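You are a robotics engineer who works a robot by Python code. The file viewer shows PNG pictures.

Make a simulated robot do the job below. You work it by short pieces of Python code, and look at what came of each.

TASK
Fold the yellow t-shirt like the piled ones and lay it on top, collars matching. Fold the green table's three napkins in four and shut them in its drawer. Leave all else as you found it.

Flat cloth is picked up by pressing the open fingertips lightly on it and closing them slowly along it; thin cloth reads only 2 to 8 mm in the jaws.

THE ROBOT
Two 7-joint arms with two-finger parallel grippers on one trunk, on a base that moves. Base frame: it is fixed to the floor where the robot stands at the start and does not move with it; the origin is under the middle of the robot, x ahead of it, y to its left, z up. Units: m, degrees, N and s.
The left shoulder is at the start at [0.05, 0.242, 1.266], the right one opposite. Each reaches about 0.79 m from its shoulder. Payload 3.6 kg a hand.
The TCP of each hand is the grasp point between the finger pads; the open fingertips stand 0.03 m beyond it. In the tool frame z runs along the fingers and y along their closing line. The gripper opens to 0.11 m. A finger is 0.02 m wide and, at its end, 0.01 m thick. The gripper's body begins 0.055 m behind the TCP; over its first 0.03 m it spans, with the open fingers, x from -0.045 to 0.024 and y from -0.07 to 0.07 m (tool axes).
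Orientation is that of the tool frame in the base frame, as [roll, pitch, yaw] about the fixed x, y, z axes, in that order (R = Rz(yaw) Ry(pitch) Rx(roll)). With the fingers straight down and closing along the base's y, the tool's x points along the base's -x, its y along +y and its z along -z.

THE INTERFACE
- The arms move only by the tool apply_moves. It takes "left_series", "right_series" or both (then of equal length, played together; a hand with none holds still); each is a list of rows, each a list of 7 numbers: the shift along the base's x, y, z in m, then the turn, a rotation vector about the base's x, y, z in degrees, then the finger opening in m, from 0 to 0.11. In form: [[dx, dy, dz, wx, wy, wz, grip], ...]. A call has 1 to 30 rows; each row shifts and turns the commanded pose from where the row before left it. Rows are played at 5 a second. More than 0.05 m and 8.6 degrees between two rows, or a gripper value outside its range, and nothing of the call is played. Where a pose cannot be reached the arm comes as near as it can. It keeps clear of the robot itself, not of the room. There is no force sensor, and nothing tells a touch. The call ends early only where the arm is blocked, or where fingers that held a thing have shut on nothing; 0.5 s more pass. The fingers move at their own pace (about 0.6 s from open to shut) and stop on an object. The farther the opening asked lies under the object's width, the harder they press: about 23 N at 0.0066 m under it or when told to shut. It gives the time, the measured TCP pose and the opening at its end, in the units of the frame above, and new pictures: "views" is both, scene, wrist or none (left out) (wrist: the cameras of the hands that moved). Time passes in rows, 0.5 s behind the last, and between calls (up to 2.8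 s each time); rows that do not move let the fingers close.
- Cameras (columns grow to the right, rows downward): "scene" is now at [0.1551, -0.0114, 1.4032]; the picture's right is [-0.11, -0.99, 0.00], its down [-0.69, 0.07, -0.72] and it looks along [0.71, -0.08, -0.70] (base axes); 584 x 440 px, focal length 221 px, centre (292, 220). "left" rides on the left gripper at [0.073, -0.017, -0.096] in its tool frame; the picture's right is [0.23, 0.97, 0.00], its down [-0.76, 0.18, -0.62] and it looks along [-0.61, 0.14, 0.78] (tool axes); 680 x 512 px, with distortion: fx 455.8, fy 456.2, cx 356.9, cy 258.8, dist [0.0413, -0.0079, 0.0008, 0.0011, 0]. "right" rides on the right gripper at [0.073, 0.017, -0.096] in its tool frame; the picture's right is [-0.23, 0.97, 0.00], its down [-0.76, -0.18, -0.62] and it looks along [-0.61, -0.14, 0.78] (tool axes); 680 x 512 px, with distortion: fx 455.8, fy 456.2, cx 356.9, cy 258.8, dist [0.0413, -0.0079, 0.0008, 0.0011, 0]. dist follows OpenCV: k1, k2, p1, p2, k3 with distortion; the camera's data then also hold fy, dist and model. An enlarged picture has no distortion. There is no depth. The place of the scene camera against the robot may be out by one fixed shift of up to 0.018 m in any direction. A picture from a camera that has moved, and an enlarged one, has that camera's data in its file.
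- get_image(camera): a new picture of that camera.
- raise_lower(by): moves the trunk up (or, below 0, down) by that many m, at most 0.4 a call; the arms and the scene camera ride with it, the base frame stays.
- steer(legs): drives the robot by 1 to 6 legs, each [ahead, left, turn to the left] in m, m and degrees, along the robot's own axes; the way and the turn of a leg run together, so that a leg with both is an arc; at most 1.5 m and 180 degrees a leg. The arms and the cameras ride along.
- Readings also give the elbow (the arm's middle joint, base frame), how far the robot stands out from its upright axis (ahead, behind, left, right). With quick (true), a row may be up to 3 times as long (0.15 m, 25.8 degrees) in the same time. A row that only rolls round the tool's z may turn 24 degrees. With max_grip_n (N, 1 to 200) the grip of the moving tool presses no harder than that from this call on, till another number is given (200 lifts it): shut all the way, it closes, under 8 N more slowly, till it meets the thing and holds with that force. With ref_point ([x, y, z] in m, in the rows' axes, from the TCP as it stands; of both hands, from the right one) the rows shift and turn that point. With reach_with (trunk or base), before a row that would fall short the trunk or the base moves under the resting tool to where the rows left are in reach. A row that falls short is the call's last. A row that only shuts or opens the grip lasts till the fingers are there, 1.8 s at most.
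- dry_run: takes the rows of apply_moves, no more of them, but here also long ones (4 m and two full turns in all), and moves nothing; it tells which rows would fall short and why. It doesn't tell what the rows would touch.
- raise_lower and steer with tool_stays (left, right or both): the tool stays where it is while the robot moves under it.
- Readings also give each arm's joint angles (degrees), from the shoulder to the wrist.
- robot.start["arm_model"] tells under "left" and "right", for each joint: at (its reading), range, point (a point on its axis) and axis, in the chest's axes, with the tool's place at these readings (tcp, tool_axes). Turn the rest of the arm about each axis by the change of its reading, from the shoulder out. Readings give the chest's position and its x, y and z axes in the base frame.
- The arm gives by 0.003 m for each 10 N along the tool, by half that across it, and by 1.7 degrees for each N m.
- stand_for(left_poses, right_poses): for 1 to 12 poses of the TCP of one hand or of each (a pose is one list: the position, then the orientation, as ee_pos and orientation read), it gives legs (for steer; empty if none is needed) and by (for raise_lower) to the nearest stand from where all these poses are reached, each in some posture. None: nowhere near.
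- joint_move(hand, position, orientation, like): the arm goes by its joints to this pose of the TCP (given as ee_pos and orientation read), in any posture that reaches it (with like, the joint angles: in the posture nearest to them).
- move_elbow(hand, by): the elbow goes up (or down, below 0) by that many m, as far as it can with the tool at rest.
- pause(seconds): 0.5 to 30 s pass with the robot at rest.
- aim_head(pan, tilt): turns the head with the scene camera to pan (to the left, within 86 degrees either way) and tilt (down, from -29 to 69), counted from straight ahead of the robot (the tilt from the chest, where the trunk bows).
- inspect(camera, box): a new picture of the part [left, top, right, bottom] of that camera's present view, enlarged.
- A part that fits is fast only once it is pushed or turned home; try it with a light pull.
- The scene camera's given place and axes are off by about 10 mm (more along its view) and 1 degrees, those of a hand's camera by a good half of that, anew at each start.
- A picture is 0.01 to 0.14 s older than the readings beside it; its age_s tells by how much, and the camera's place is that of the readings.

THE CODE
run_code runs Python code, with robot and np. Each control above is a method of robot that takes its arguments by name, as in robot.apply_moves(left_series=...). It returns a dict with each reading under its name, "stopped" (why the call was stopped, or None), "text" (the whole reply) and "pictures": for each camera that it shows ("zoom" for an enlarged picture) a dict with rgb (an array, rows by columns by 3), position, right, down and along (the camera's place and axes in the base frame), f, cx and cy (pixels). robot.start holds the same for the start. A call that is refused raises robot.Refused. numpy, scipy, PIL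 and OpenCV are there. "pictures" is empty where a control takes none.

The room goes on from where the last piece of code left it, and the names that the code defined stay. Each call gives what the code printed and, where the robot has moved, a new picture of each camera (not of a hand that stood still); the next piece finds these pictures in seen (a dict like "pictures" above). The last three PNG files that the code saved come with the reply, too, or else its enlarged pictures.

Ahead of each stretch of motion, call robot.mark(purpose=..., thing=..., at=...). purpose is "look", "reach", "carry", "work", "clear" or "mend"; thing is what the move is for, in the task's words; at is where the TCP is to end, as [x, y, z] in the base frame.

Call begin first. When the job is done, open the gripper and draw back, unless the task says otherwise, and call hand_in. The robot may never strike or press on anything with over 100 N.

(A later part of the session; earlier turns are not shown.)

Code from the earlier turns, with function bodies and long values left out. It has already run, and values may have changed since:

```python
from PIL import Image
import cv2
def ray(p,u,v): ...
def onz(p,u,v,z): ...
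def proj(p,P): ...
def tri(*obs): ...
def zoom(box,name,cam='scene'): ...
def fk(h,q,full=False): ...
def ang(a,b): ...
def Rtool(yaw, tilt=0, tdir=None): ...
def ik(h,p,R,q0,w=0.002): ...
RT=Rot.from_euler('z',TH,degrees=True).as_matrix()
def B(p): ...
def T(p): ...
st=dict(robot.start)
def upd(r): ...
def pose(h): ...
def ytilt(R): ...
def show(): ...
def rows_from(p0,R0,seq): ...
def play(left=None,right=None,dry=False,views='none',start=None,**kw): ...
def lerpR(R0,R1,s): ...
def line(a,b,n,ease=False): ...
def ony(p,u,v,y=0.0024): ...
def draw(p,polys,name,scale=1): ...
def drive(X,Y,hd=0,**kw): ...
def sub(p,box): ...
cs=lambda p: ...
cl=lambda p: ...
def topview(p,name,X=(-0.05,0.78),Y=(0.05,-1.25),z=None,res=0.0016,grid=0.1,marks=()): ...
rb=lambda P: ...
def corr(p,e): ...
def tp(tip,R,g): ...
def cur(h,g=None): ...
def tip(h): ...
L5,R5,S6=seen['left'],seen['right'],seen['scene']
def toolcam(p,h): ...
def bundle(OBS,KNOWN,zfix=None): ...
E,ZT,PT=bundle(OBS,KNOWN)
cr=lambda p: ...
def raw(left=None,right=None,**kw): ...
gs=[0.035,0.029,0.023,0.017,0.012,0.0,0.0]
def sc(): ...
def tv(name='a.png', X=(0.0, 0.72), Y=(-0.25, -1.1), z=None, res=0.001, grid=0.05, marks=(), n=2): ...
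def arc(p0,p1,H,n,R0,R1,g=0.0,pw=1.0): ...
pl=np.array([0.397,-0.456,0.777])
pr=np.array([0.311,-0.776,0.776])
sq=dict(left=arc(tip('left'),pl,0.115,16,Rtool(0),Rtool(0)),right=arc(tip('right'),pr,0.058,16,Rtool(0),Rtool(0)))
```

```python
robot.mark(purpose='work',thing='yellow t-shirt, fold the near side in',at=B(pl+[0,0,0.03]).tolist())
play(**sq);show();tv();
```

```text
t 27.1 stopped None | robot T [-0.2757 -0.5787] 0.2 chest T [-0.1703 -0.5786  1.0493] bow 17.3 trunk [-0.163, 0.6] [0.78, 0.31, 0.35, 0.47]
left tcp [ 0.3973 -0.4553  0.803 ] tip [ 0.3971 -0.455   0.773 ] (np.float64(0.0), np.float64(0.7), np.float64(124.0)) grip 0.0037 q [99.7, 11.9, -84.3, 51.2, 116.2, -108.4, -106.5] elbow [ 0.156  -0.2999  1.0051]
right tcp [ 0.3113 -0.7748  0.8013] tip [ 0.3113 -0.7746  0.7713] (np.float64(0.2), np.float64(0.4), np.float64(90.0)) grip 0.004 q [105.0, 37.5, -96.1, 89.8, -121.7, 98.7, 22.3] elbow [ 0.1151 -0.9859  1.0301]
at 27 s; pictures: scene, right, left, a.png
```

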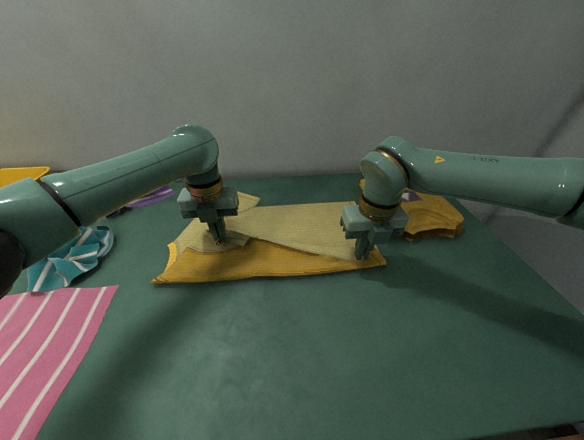

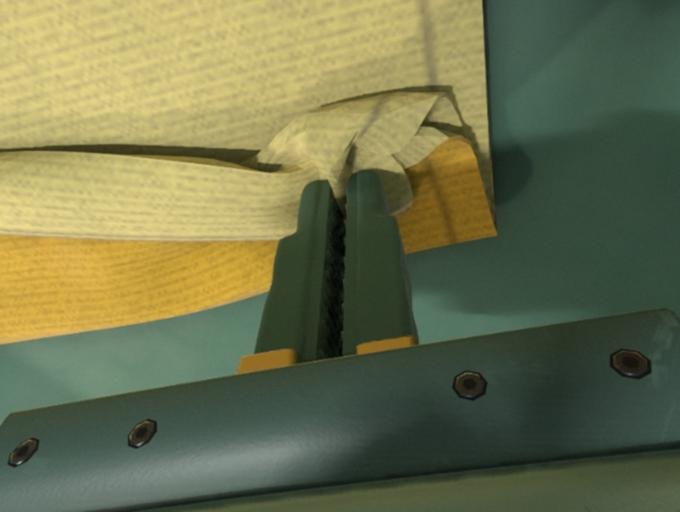

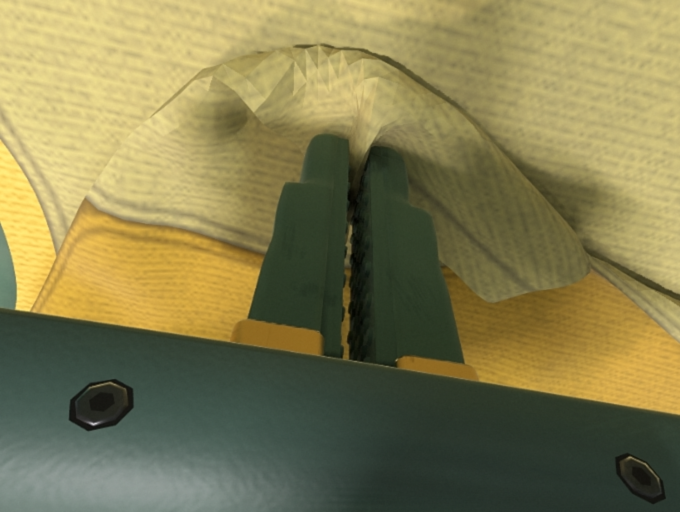

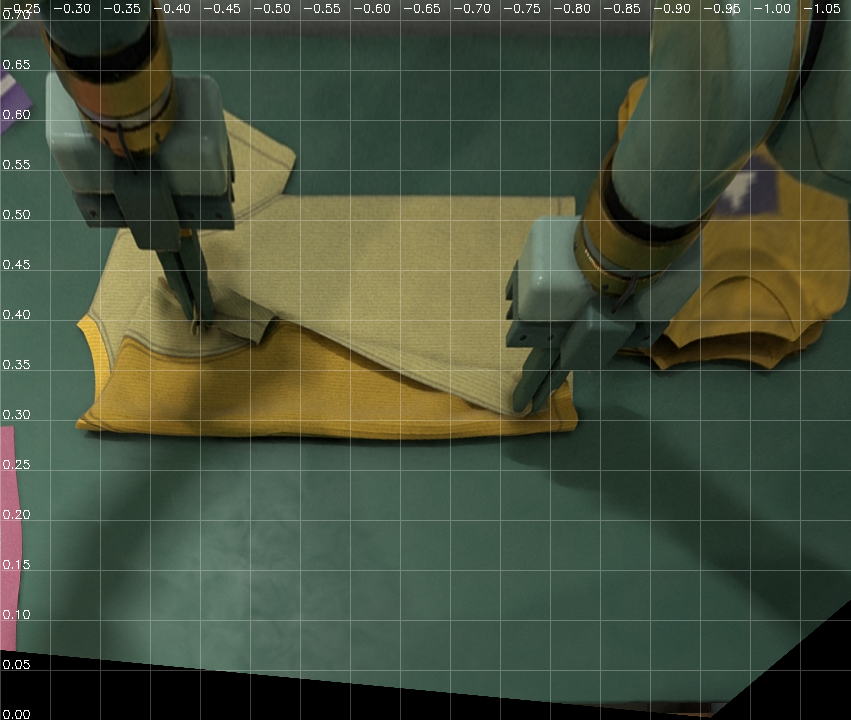

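```python
cmd={h:pose(h) for h in('left','right')};gcmd=dict(left=0.0,right=0.0)
def resync(): 
    for h in cmd: cmd[h]=pose(h)
def play(left=None,right=None,dry=False,views='none',**kw):
    S={h:s for h,s in(('left',left),('right',right)) if s is not None}
    n=max(len(s) for s in S.values())
    S={h:list(s)+[s[-1]]*(n-len(s)) for h,s in S.items()}
    a={h+'_series':rows_from(*cmd[h],s) for h,s in S.items()}
    for k,v in a.items():
        v=np.array(v);m=(np.linalg.norm(v[:,:3],axis=1).max(),np.linalg.norm(v[:,3:6],axis=1).max())
        if m[0]>0.05 or m[1]>8.6: print('long rows',k,m)
    if dry:
        if n>30:
            k=int(np.ceil(n/30));a={h+'_series':rows_from(*cmd[h],s[::-1][::k][::-1]) for h,s in S.items()}
        t=robot.dry_run(**a)['text'];print(t);return 'every row is in reach' in t
    for i in range(0,n,30):
        r=upd(robot.apply_moves(**{k:v[i:i+30] for k,v in a.items()},views=views if i+30>=n else 'none',**kw))
        if r['stopped']: print('STOPPED',r['stopped']);resync();return r
        for h,s in S.items(): cmd[h]=s[min(n,i+30)-1][:2];gcmd[h]=s[min(n,i+30)-1][2]
    return r
def cur(h,g=None): return (*cmd[h],gcmd[h] if g is None else g)
def ctip(h): return cmd[h][0]+0.03*cmd[h][1][:,2]
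pl=np.array([0.092,-0.456,0.766]);pr=np.array([0.176,-0.776,0.766])
sq=dict(left=arc(ctip('left'),pl,0.11,14,Rtool(0),Rtool(0)),right=arc(ctip('right'),pr,0.055,14,Rtool(0),Rtool(0)))
for i,g in enumerate((0.0,0.014,0.024,0.034,0.044)):
    sq['left'].append(tp([pl[0],pl[1],0.7615],Rtool(0),g));sq['right'].append(tp([pr[0],pr[1]-max(g-0.004,0)/2,0.7625],Rtool(0),g))
robot.mark(purpose='mend',thing='yellow t-shirt, lay the near side back flat',at=B(pl+[0,0,0.03]).tolist())
if play(**sq,dry=True): play(**sq);show();tv();
```

```text
every row is in reach
t 31.4 stopped None | robot T [-0.2757 -0.5787] 0.3 chest T [-0.1706 -0.5787  1.0484] bow 17.3 trunk [-0.163, 0.6] [0.55, 0.31, 0.48, 0.54]
left tcp [ 0.0913 -0.4547  0.7927] tip [ 0.0915 -0.4549  0.7627] (np.float64(-0.0), np.float64(0.6), np.float64(-45.0)) grip 0.0436 q [101.8, 38.1, -98.4, 136.9, 109.8, -102.3, -48.8] elbow [ 0.1085 -0.1658  1.0129]
right tcp [ 0.1749 -0.7959  0.7941] tip [ 0.175  -0.7961  0.7641] (np.float64(0.3), np.float64(0.4), np.float64(-56.0)) grip 0.0431 q [103.0, 54.3, -96.9, 124.7, -129.1, 100.0, 40.2] elbow [ 0.0557 -1.0558  1.0239]
at 31 s; pictures: scene, right, left, a.png
```

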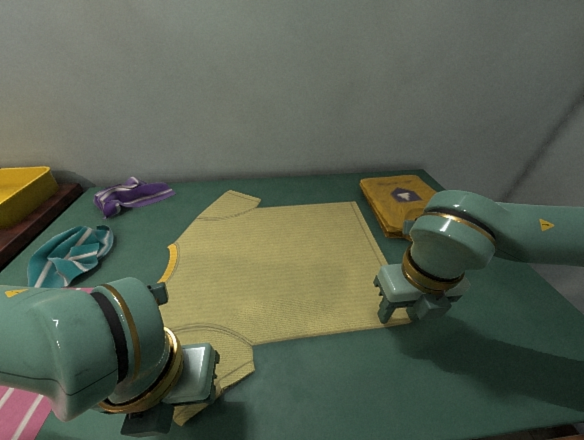

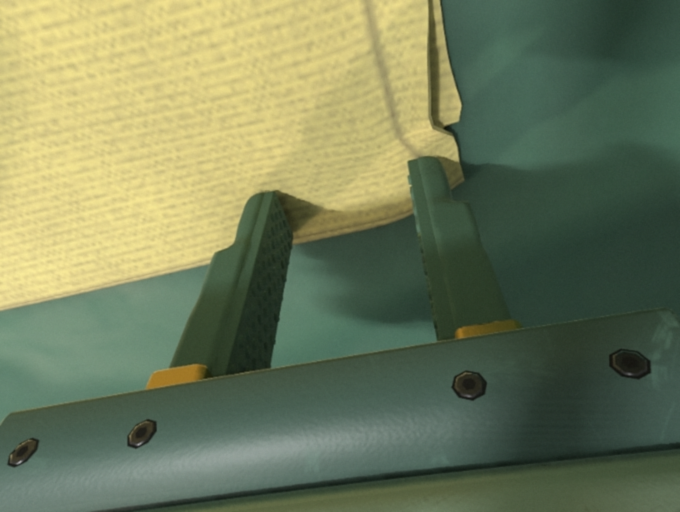

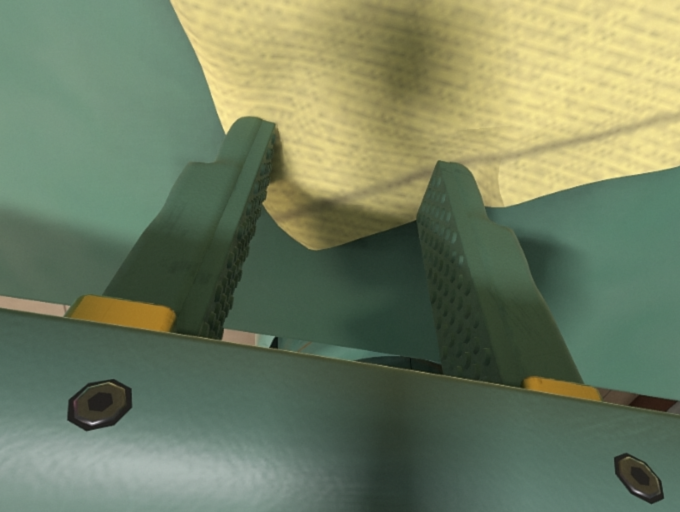

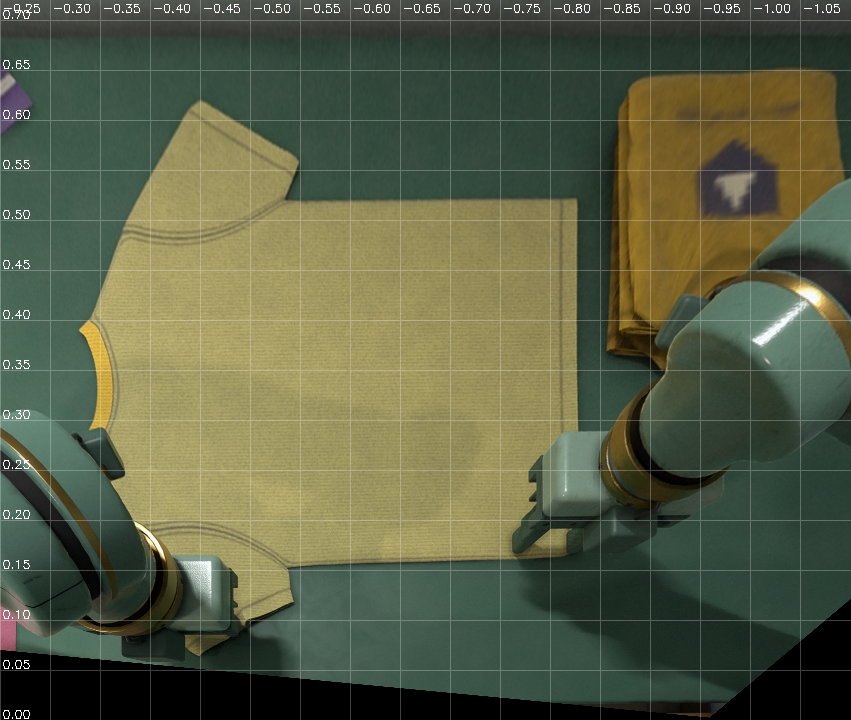

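```python
def hop(h,tip1,R1,g1,H,n,g_early=False):
    t0=ctip(h);R0=cmd[h][1];g0=gcmd[h];out=[]
    for i in range(1,n+1):
        s=i/n;e=3*s*s-2*s**3
        p=t0*(1-e)+np.array(tip1)*e
        zz=t0[2]*(1-s)+tip1[2]*s+H*(np.sin(np.pi*s**0.7) if i<n else 0)
        p[2]=zz;sr=max(0,(i-0.7)/(n-0.7))
        out.append(tp(p,lerpR(R0,R1,sr),g0+(g1-g0)*np.clip((i-1)/(n*0.6),0,1)))
    return out
sq=dict(left=hop('left',[0.085,-0.452,0.785],Rtool(90),0.028,0.02,12),right=hop('right',[0.178,-0.803,0.785],Rtool(-90),0.028,0.02,12))
robot.mark(purpose='mend',thing='yellow t-shirt, grip the near edge anew',at=B([0.085,-0.452,0.793]).tolist())
if play(**sq,dry=True): play(**sq);show()
def hv(name='a.png',hands=('left','right'),z=None,half=0.1,fresh=True,ctr=None):
    ims=[]
    for h in hands:
        p=robot.get_image(camera=h)['pictures'][h];t=tip(h);R=pose(h)[1];w=st[h+'_grip_width']/2;c=t if ctr is None else ctr[h]
        mk=[t+s*w*R[:,1]+a*R[:,0] for s in(-1,1) for a in(-0.01,0.01)]
        n=400;ims.append(topview(corr(p,E[h]),None,X=(c[0]-half,c[0]+half),Y=(c[1]+half,c[1]-half),z=z,res=2*half/n,grid=0.02 if half<=0.12 else 0.05,marks=mk)[:n,:n])
    Image.fromarray(np.hstack(ims)).save(name)
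hv()
```

```text
every row is in reach
t 34.2 stopped None | robot T [-0.2757 -0.5787] 0.2 chest T [-0.1703 -0.579   1.0492] bow 17.3 trunk [-0.163, 0.6] [0.51, 0.31, 0.47, 0.55]
left tcp [ 0.0856 -0.4511  0.8148] tip [ 0.0857 -0.451   0.7848] (np.float64(90.0), np.float64(0.4), np.float64(45.0)) grip 0.0286 q [116.7, 36.3, -108.7, 138.9, 111.8, -90.8, 38.7] elbow [ 0.1117 -0.1738  1.079 ]
right tcp [ 0.1772 -0.8039  0.8144] tip [ 0.1771 -0.8039  0.7844] (np.float64(-90.0), np.float64(0.2), np.float64(180.0)) grip 0.0282 q [95.2, 55.8, -83.8, 124.7, -133.4, 110.6, 122.8] elbow [ 0.0451 -1.0615  1.0051]
at 34 s; pictures: scene, right, left, a.png
```

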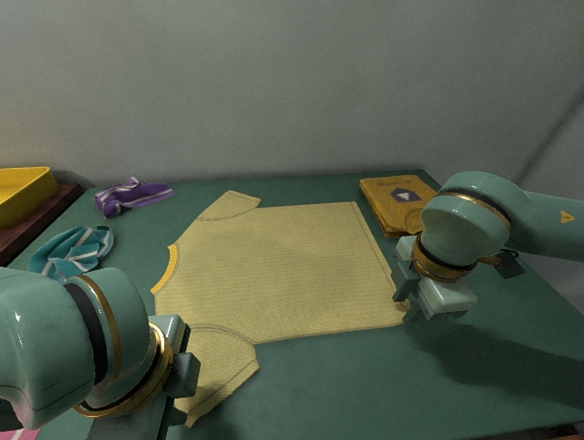

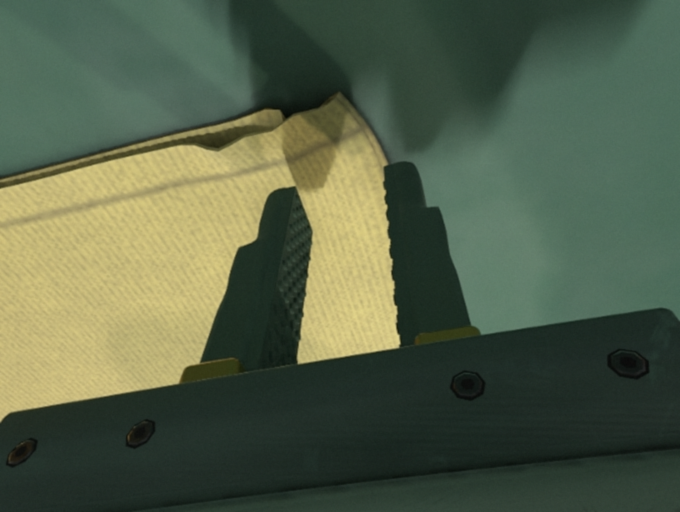

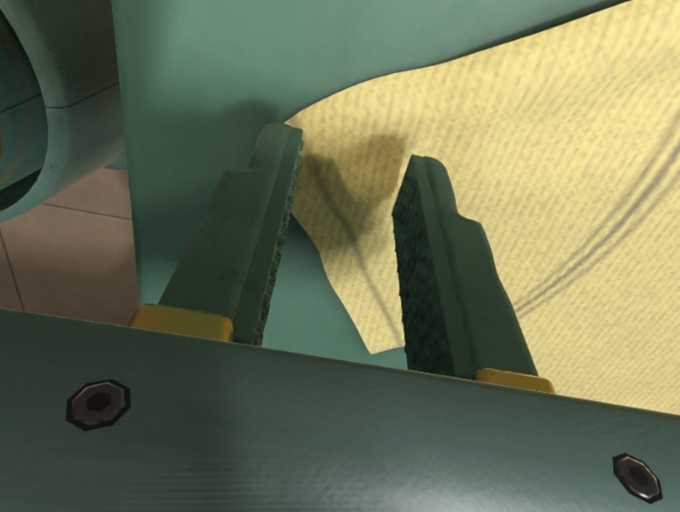

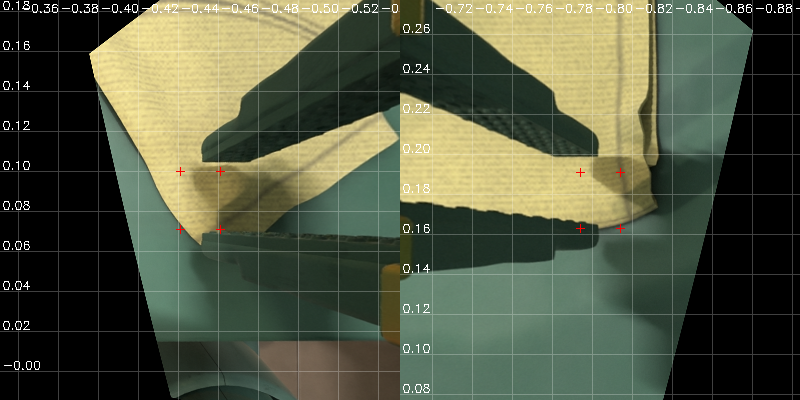

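```python
def pinch(tip0,R,g0,fixed=None,zc=0.7605,down=(0.772,),step=0.006):
    # fixed: unit vector (table frame) toward the finger that stays put
    x,y=tip0[:2];out=[tp([x,y,z],R,g0) for z in down]+[tp([x,y,zc],R,g0)]*2
    d=np.zeros(3) if fixed is None else np.array([*fixed,0.0])
    n=int(np.ceil((g0-0.011)/step))
    for g in list(np.linspace(g0,0.011,n+1)[1:])+[0,0]:
        out.append(tp(np.array([x,y,zc])+d*(g0-max(g,0.004))/2,R,g))
    return out
sq=dict(left=pinch([0.086,-0.451],Rtool(90),0.028,(1,0),0.760),right=pinch([0.179,-0.799],Rtool(-90),0.028,(1,0),0.761))
play(**sq);show()
```

```text
t 36.0 stopped None | robot T [-0.2757 -0.5788] 0.2 chest T [-0.1718 -0.5785  1.0498] bow 17.2 trunk [-0.163, 0.6] [0.52, 0.31, 0.48, 0.54]
left tcp [ 0.0958 -0.4505  0.7924] tip [ 0.0959 -0.4505  0.7624] (np.float64(89.6), np.float64(0.2), np.float64(-0.0)) grip 0.0022 q [112.8, 36.6, -109.8, 135.9, 107.4, -89.8, 35.5] elbow [ 0.1121 -0.1717  1.0599]
right tcp [ 0.1892 -0.7991  0.7938] tip [ 0.1893 -0.799   0.7638] (np.float64(-89.8), np.float64(0.3), np.float64(45.0)) grip 0.0035 q [92.6, 53.8, -84.5, 121.2, -135.1, 107.7, 122.7] elbow [ 0.0518 -1.0548  0.994 ]
at 36 s; pictures: scene, right, left
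```

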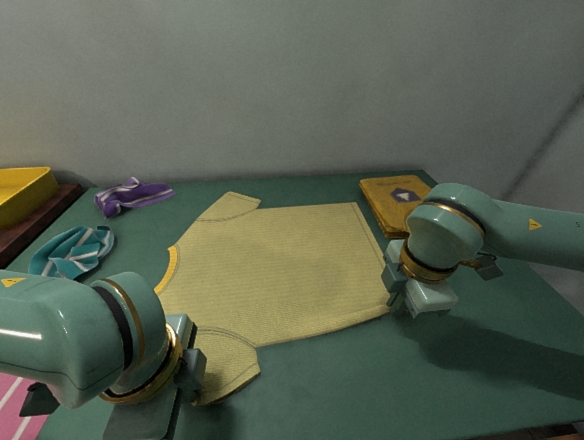

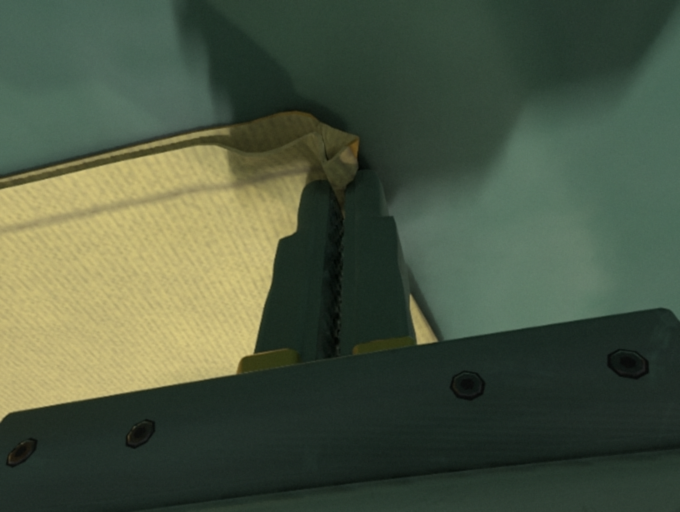

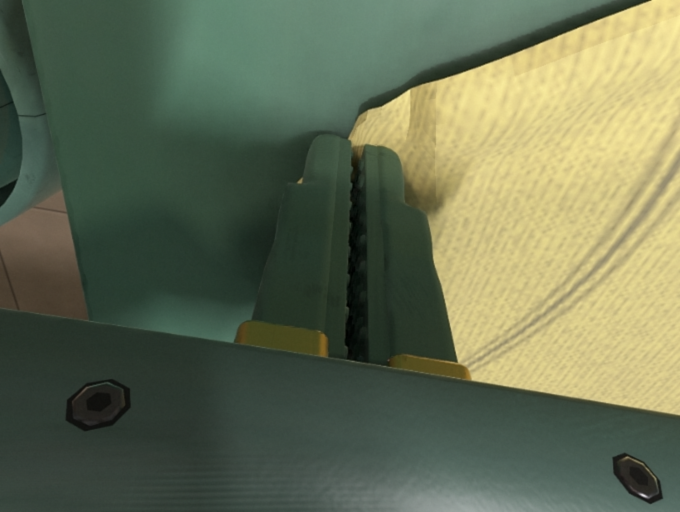

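```python
pl=np.array([0.371,-0.451,0.776]);pr=np.array([0.281,-0.799,0.775])
sq=dict(left=arc(ctip('left'),pl,0.105,16,Rtool(90),Rtool(90,12,180)),right=arc(ctip('right'),pr,0.04,16,Rtool(-90),Rtool(-90,15,180)))
robot.mark(purpose='work',thing='yellow t-shirt, fold the near side in',at=B(pl+[0,0,0.03]).tolist())
if play(**sq,dry=True): play(**sq);show();tv();
```

```text
every row is in reach
t 39.7 stopped None | robot T [-0.2757 -0.5787] 0.2 chest T [-0.1704 -0.5788  1.0493] bow 17.3 trunk [-0.163, 0.6] [0.75, 0.31, 0.33, 0.47]
left tcp [ 0.3769 -0.4506  0.8053] tip [ 0.3708 -0.4505  0.7759] (np.float64(89.7), np.float64(11.8), np.float64(179.0)) grip 0.002 q [105.3, 8.0, -99.5, 41.4, 139.1, -112.6, -20.8] elbow [ 0.1593 -0.3203  1.028 ]
right tcp [ 0.2877 -0.7997  0.8038] tip [ 0.2801 -0.7995  0.7748] (np.float64(-89.9), np.float64(14.7), np.float64(179.0)) grip 0.0035 q [100.3, 37.3, -89.3, 82.4, -124.1, 118.0, 95.7] elbow [ 0.1133 -0.9855  1.0119]
at 40 s; pictures: scene, right, left, a.png
```

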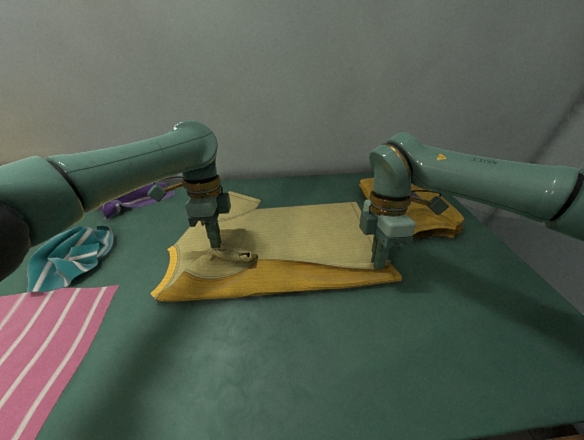

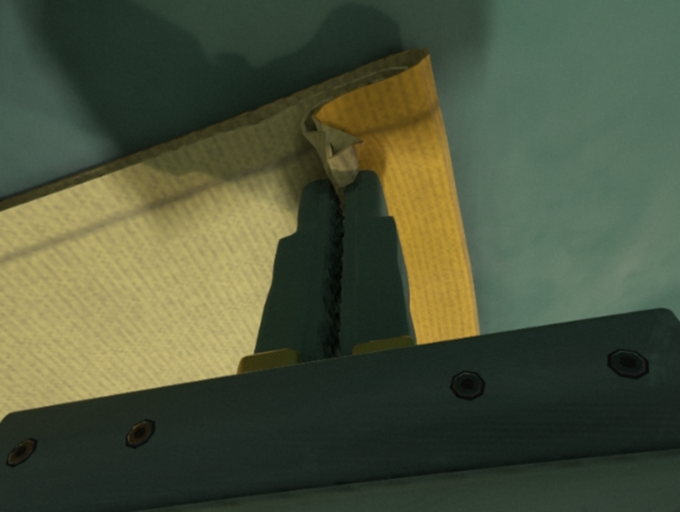

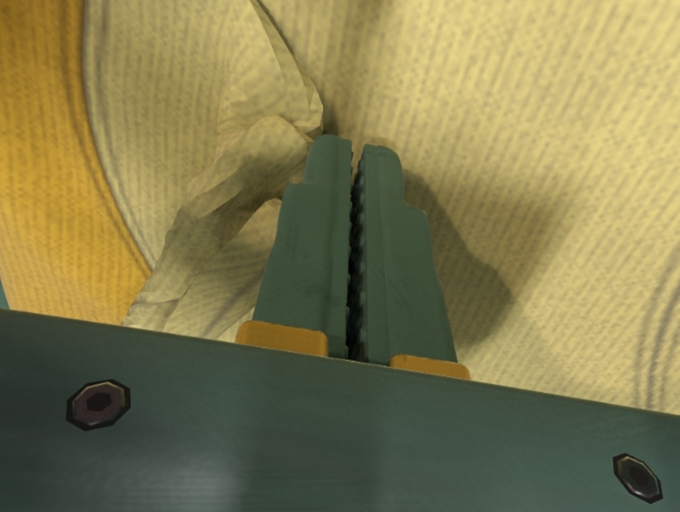

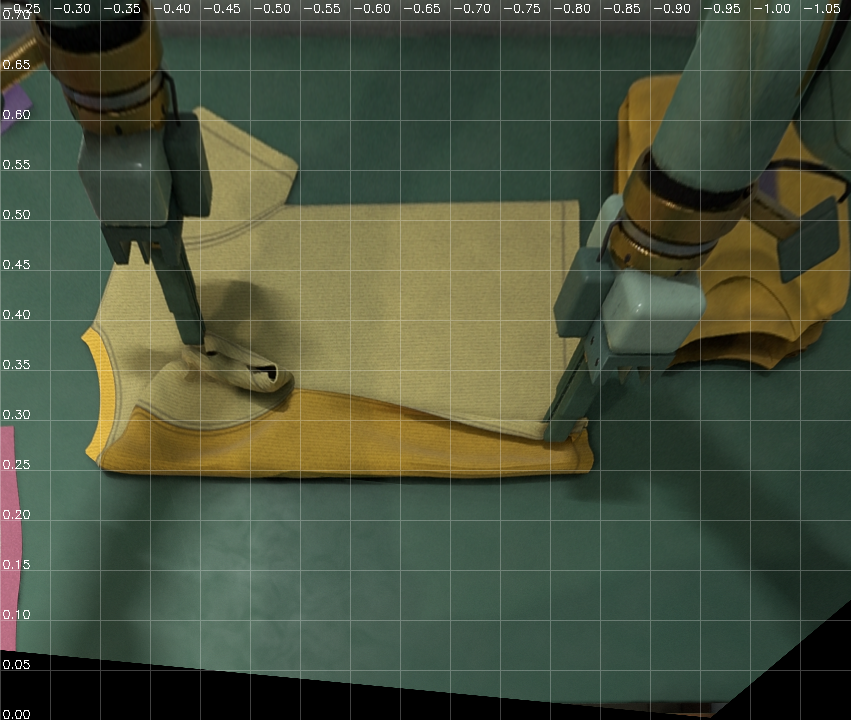

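```python
zoom([150,70,450,296],'a.png','left');zoom([165,225,275,307],'b.png');zoom([330,235,420,303],'c.png');
```

```text
at 41 s; pictures: a.png, b.png, c.png
```

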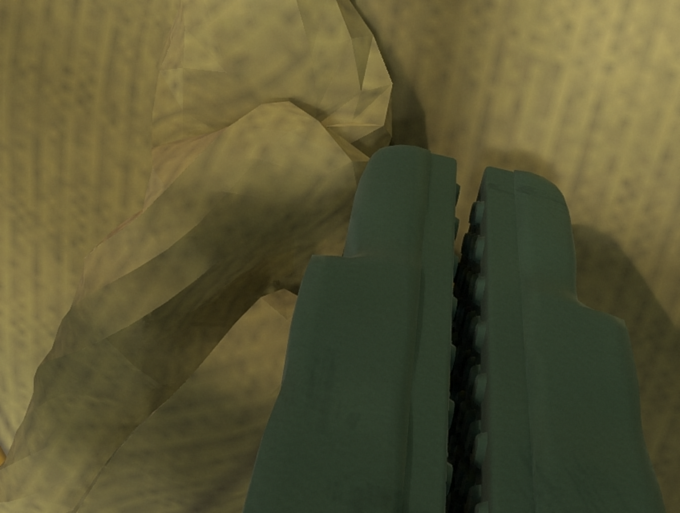

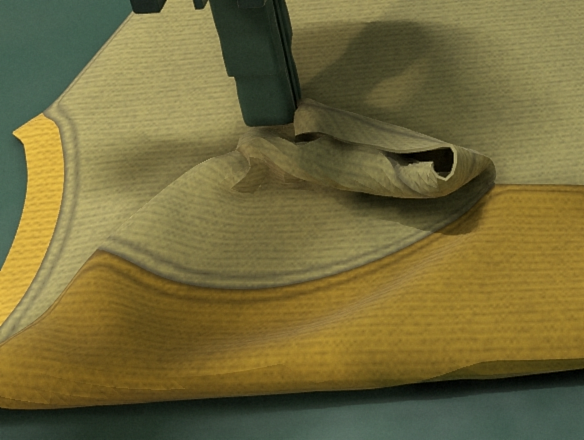

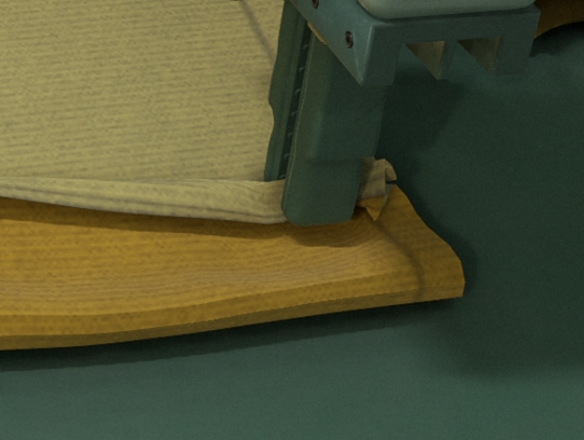

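```python
def rel(h,steps):
    # steps: (dx,dy,dz from the present commanded tip, R or None, grip)
    t=ctip(h);R=cmd[h][1];out=[]
    for dx,dy,dz,Rn,g in steps:
        R=R if Rn is None else Rn;out.append(tp(t+[dx,dy,dz],R,g))
    return out
sq={}
for h,yw,t0 in(('left',90,12),('right',-90,15)):
    Rr=lambda s:Rtool(yw,t0*s,180)
    sq[h]=rel(h,[(0.002,0,0,None,0.014),(0.008,0,0,Rr(.8),0.025),(0.02,0,-0.001,Rr(.5),0.025),(0.034,0,-0.002,Rr(.2),0.025),(0.048,0,-0.001,Rr(0),0.025),(0.058,0,0.008,None,0.025),(0.06,0,0.03,None,0.028)])
robot.mark(purpose='clear',thing='yellow t-shirt, near side',at=B(ctip('left')+[0.06,0,0.06]).tolist())
if play(**sq,dry=True): play(**sq);show();tv();
```

```text
every row is in reach
t 43.4 stopped None | robot T [-0.2757 -0.5787] 0.2 chest T [-0.1702 -0.5787  1.0492] bow 17.3 trunk [-0.163, 0.6] [0.77, 0.31, 0.3, 0.47]
left tcp [ 0.4308 -0.4499  0.836 ] tip [ 0.4308 -0.4499  0.806 ] (np.float64(89.8), np.float64(0.1), np.float64(-135.0)) grip 0.0279 q [107.0, 3.4, -95.7, 30.5, 128.1, -105.2, -30.2] elbow [ 0.16  -0.346  1.04 ]
right tcp [ 0.3399 -0.7998  0.8354] tip [ 0.3399 -0.7996  0.8054] (np.float64(-89.9), np.float64(0.3), np.float64(90.0)) grip 0.0286 q [102.5, 37.1, -85.7, 82.2, -129.5, 110.3, 99.3] elbow [ 0.1155 -0.984   1.0237]
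at 43 s; pictures: scene, right, left, a.png
```

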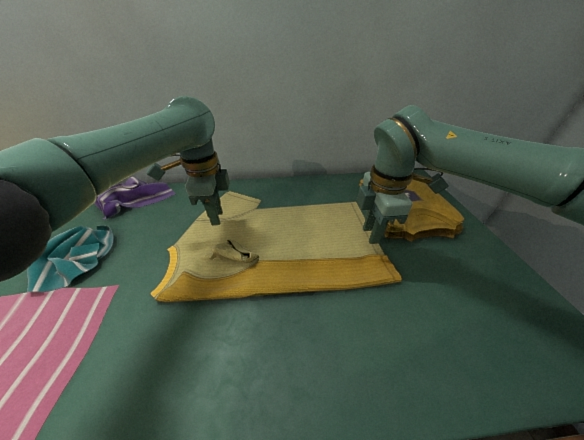

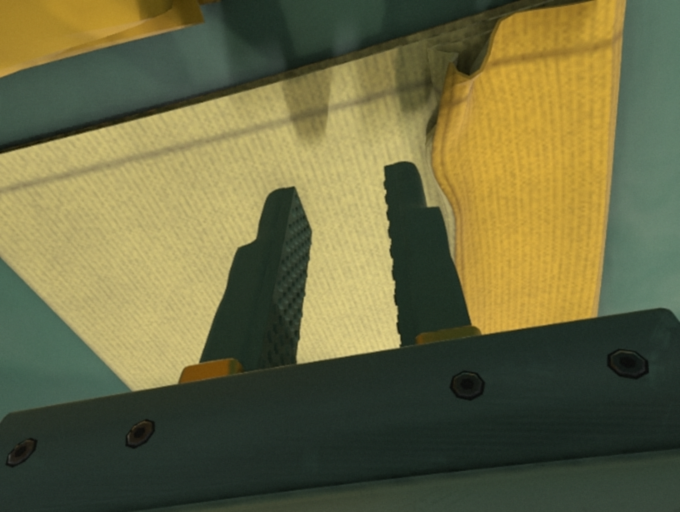

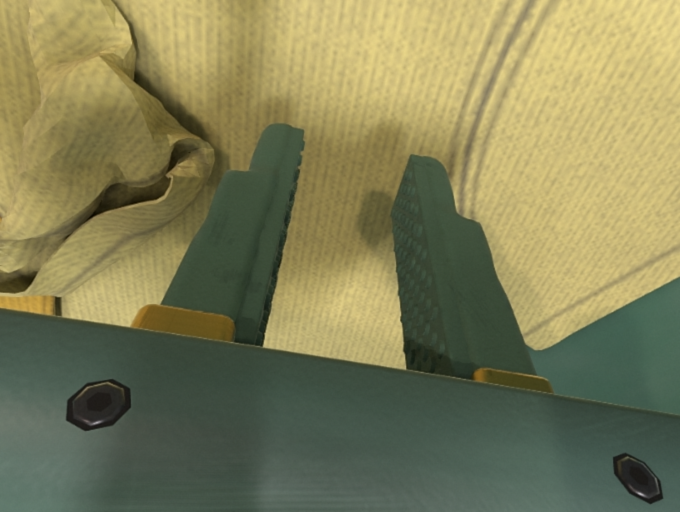

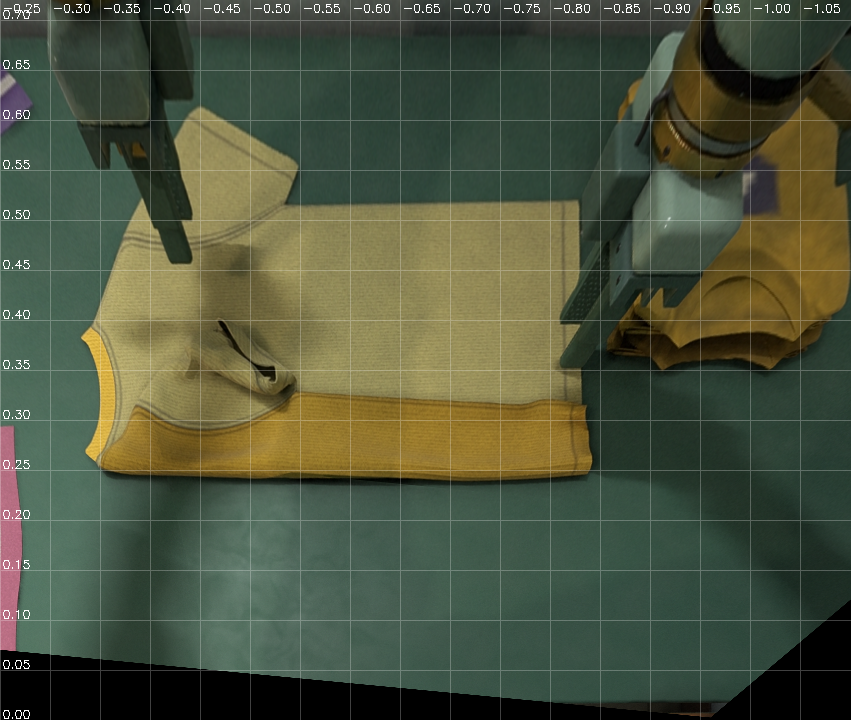

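```python
sa=zoom([190,225,275,289],'a.png');la=zoom([0,0,300,330],'b.png','left')
hv('c.png',hands=('left',),z=0.775,ctr=dict(left=(0.38,-0.48)))
```

```text
at 43 s; pictures: a.png, b.png, c.png
```

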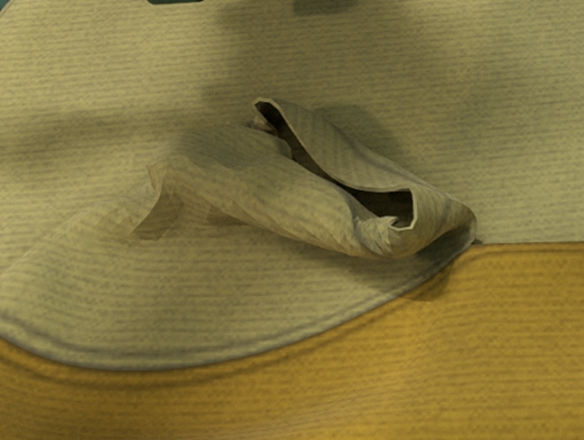

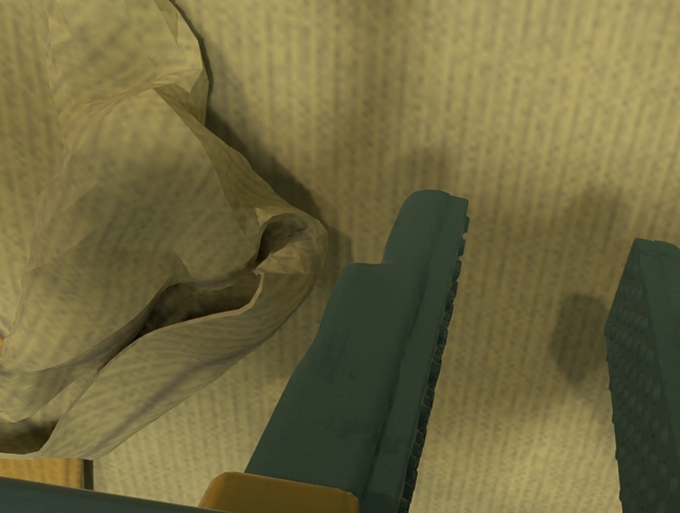

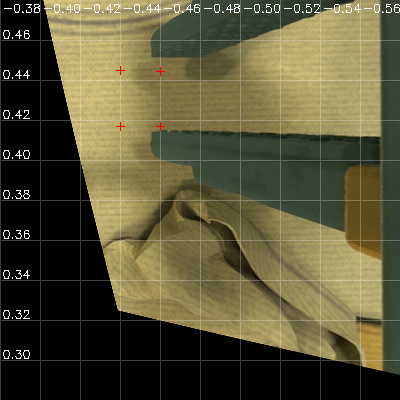

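```python
d=np.array([0.84,-0.54,0]);s0=np.array([0.300,-0.466,0.772])
L=hop('left',s0+[0,0,0.008],Rtool(145),0.04,0.022,8)
L+=[tp(s0+d*a+[0,0,dz],Rtool(145),0.04) for a,dz in((0.004,0),(0.02,-0.001),(0.04,-0.002),(0.06,-0.003),(0.08,-0.004),(0.10,-0.004),(0.118,-0.002))]
L+=[tp(s0+d*0.128+[0,0.01,0.015],Rtool(138),0.036),tp([0.412,-0.50,0.805],Rtool(130),0.032),tp([0.415,-0.475,0.815],Rtool(122),0.032)]
robot.mark(purpose='mend',thing='yellow t-shirt, smooth the near cuff',at=B([0.415,-0.475,0.845]).tolist())
if play(left=L,dry=True): play(left=L);show();tv();zoom([190,225,275,289],'b.png')
x,y,hd=(-0.2757,-0.5787,0.2)
for uv in((408,270),(409,297),(405,325),(402,345)):
    o,dd=ray(cl(L5),*uv);o=T(o);dd=RT.T@dd;P=o+dd*(y-o[1])/dd[1];print(P-[x,y,0])
```

```text
every row is in reach
t 47.4 stopped None | robot T [-0.2757 -0.5788] 0.2 chest T [-0.1703 -0.5788  1.0497] bow 17.3 trunk [-0.163, 0.6] [0.75, 0.31, 0.32, 0.47]
left tcp [ 0.4144 -0.4737  0.8449] tip [ 0.4143 -0.4737  0.8149] (np.float64(121.6), np.float64(0.1), np.float64(-148.0)) grip 0.0304 q [111.1, 5.1, -104.0, 40.4, 134.4, -101.4, 7.1] elbow [ 0.1595 -0.3368  1.058 ]
right tcp [ 0.34   -0.7999  0.8351] tip [ 0.34   -0.7997  0.8051] (np.float64(-89.9), np.float64(0.3), np.float64(90.0)) grip 0.0286 q [102.4, 37.1, -85.7, 82.1, -129.5, 110.3, 99.3] elbow [ 0.1155 -0.984   1.0237]
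[0.125  0.     0.5263]
[0.1187 0.     0.5644]
[0.0986 0.     0.5869]
[0.084  0.     0.6022]
at 47 s; pictures: scene, left, a.png, b.png
```

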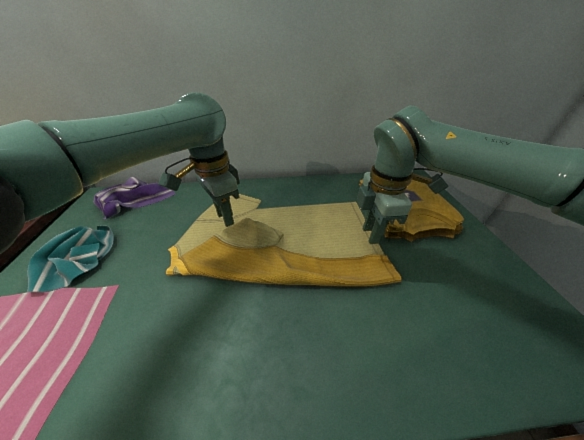

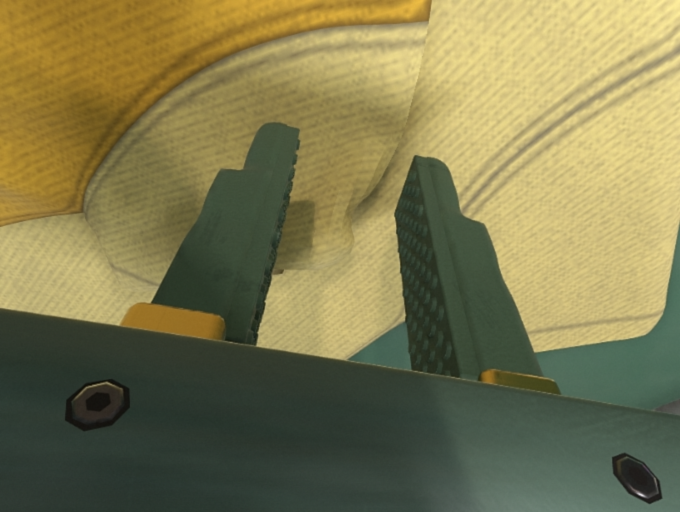

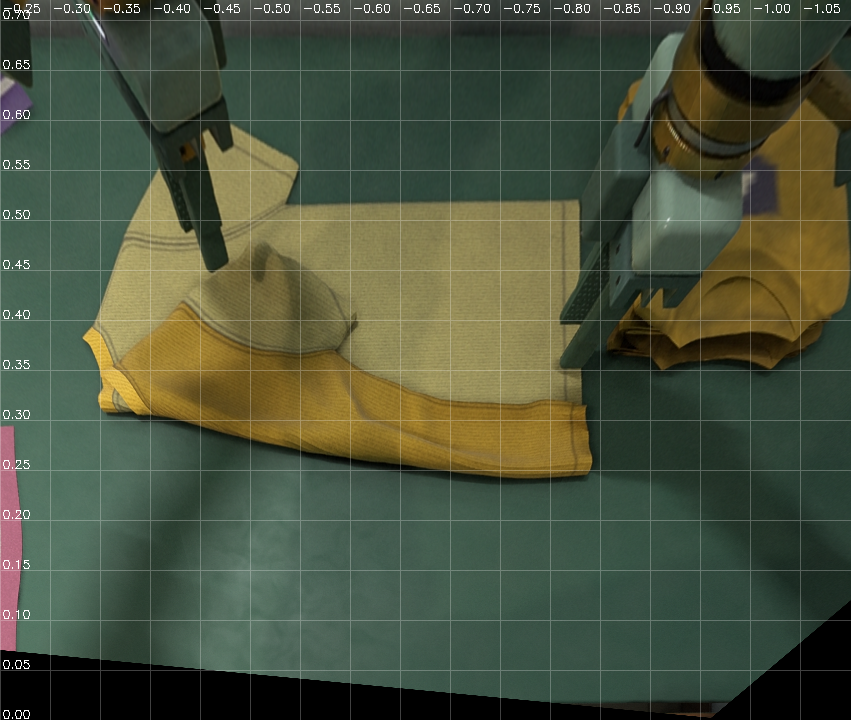

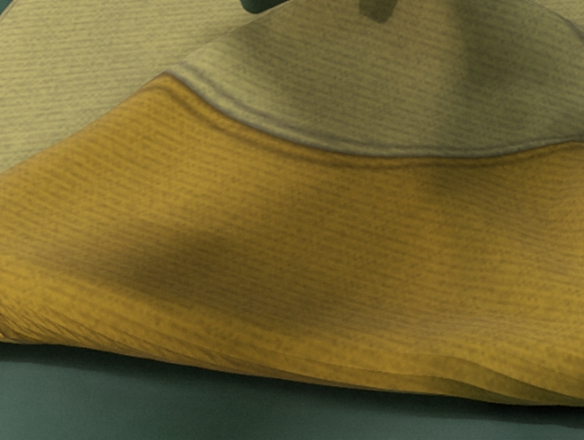

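```python
c0=np.array([0.357,-0.49,0.7665]);c1=np.array([0.278,-0.456,0.7665])
L=line(cur('left'),tp(c0+[0,0,0.016],Rtool(161),0.09),6,True)+[tp(c0+[0,0,0.005],Rtool(161),0.09),tp(c0,Rtool(161),0.09)]
slide=line(tp(c0,Rtool(161),0.09),tp(c1,Rtool(185),0.09),10)
robot.mark(purpose='mend',thing='yellow t-shirt, slide the near flap back',at=B(c1+[0,0,0.03]).tolist())
if play(left=L+slide,dry=True): play(left=L+slide[:5]);show();tv(X=(0.15,0.65),Y=(-0.28,-0.88));
```

```text
every row is in reach
t 50.4 stopped None | robot T [-0.2757 -0.5787] 0.2 chest T [-0.1703 -0.5787  1.0493] bow 17.3 trunk [-0.163, 0.6] [0.67, 0.31, 0.39, 0.47]
left tcp [ 0.3169 -0.4722  0.7968] tip [ 0.3168 -0.4723  0.7668] (np.float64(172.8), np.float64(0.2), np.float64(-161.0)) grip 0.0904 q [118.6, 18.5, -118.4, 81.7, 128.3, -80.1, 72.8] elbow [ 0.1472 -0.2606  1.0898]
right tcp [ 0.3399 -0.7998  0.8353] tip [ 0.3399 -0.7996  0.8053] (np.float64(-89.9), np.float64(0.3), np.float64(90.0)) grip 0.0286 q [102.5, 37.1, -85.7, 82.2, -129.5, 110.3, 99.3] elbow [ 0.1155 -0.984   1.0237]
at 50 s; pictures: scene, left, a.png
```

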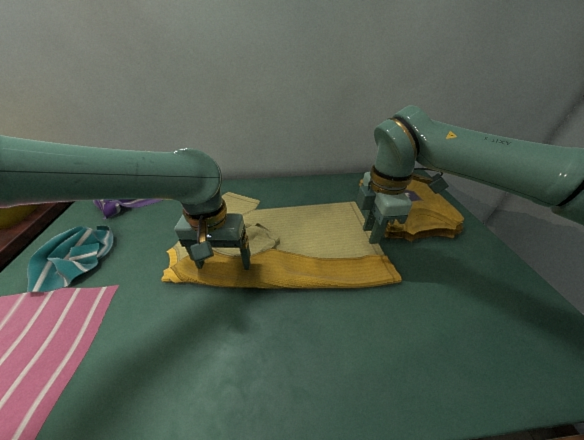

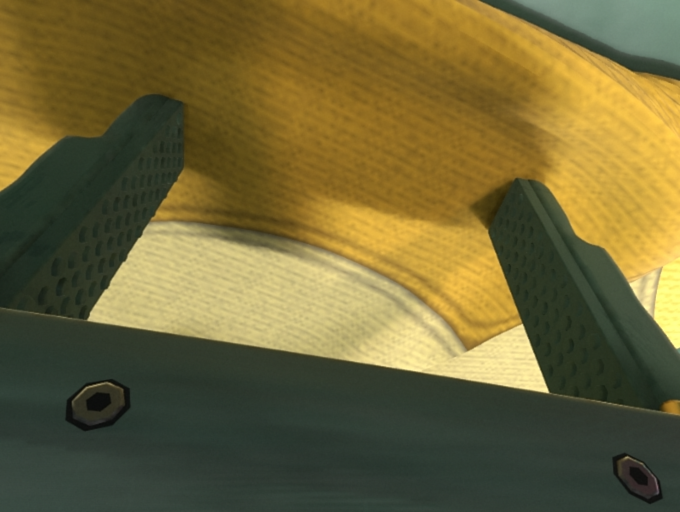

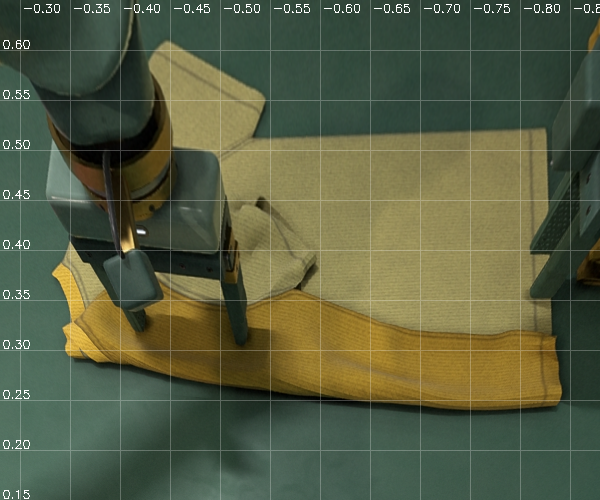

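```python
play(left=[(p-[0,0,0.0007],R,g) for p,R,g in slide[5:]]);show();tv(X=(0.15,0.65),Y=(-0.28,-0.88));zoom([140,225,320,320],'b.png');
```

```text
t 51.9 stopped None | robot T [-0.2757 -0.5787] 0.2 chest T [-0.1702 -0.5787  1.0492] bow 17.3 trunk [-0.163, 0.6] [0.67, 0.31, 0.42, 0.47]
left tcp [ 0.2775 -0.4556  0.7963] tip [ 0.2775 -0.4556  0.7663] (np.float64(-175.3), np.float64(0.1), np.float64(-130.0)) grip 0.0904 q [122.9, 23.6, -122.3, 94.8, 124.7, -74.9, 89.3] elbow [ 0.1352 -0.2331  1.1079]
right tcp [ 0.3399 -0.7998  0.8352] tip [ 0.3399 -0.7996  0.8052] (np.float64(-89.9), np.float64(0.3), np.float64(90.0)) grip 0.0286 q [102.5, 37.1, -85.7, 82.2, -129.5, 110.3, 99.3] elbow [ 0.1155 -0.984   1.0237]
at 52 s; pictures: scene, left, a.png, b.png
```

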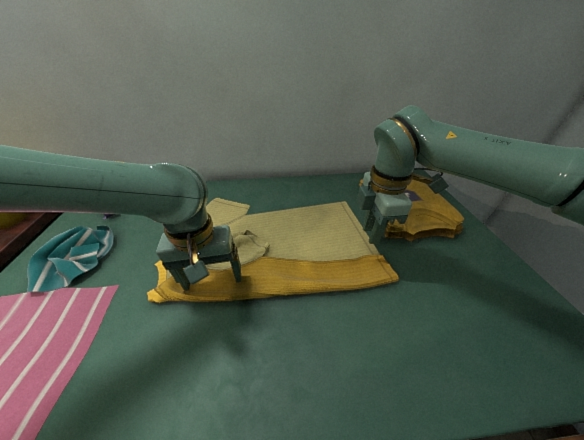

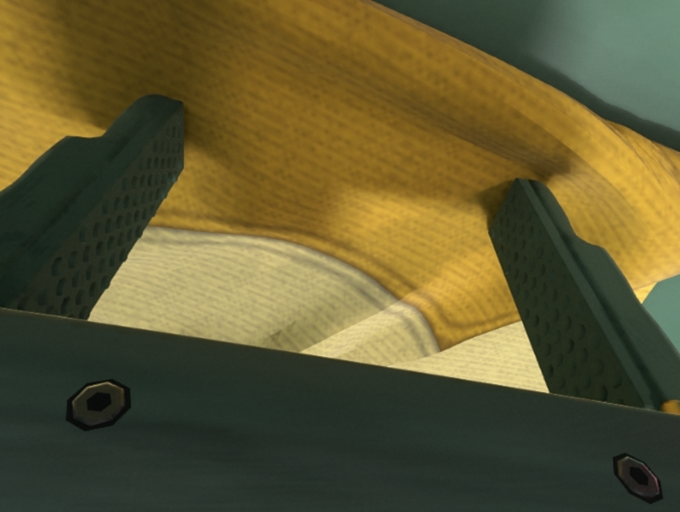

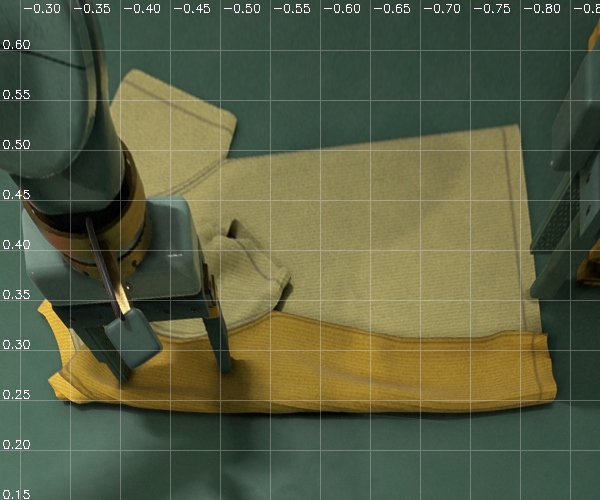

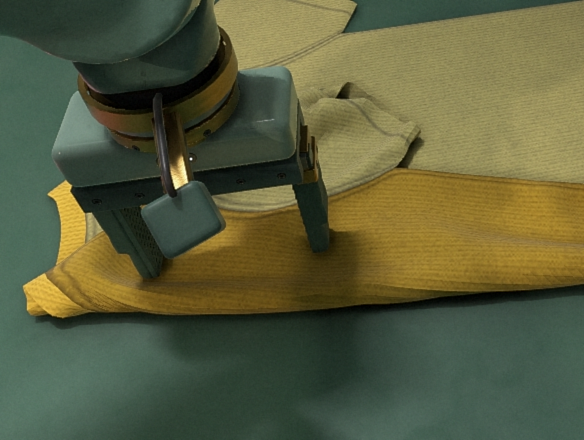

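```python
L=hop('left',[0.375,-0.505,0.80],Rtool(175),0.04,0.012,7)
robot.mark(purpose='mend',thing='yellow t-shirt, re-lay the near sleeve',at=B([0.375,-0.505,0.797]).tolist())
play(left=L);show();big=tv(X=(0.15,0.65),Y=(-0.28,-0.88));sa=zoom([140,215,290,315],'b.png')
hv('c.png',hands=('left',),z=0.77,ctr=dict(left=(0.36,-0.49)))
```

```text
t 53.8 stopped None | robot T [-0.2757 -0.5787] 0.2 chest T [-0.1701 -0.5787  1.0492] bow 17.3 trunk [-0.163, 0.6] [0.71, 0.31, 0.34, 0.47]
left tcp [ 0.3741 -0.5042  0.8299] tip [ 0.3741 -0.5042  0.7999] (np.float64(174.7), np.float64(0.1), np.float64(175.0)) grip 0.0394 q [116.3, 7.6, -113.9, 58.1, 137.0, -90.7, 67.4] elbow [ 0.1581 -0.3209  1.0811]
right tcp [ 0.34   -0.7998  0.8352] tip [ 0.34   -0.7996  0.8052] (np.float64(-89.9), np.float64(0.3), np.float64(90.0)) grip 0.0286 q [102.5, 37.1, -85.7, 82.2, -129.5, 110.3, 99.3] elbow [ 0.1155 -0.984   1.0237]
at 54 s; pictures: scene, left, a.png, b.png, c.png
```

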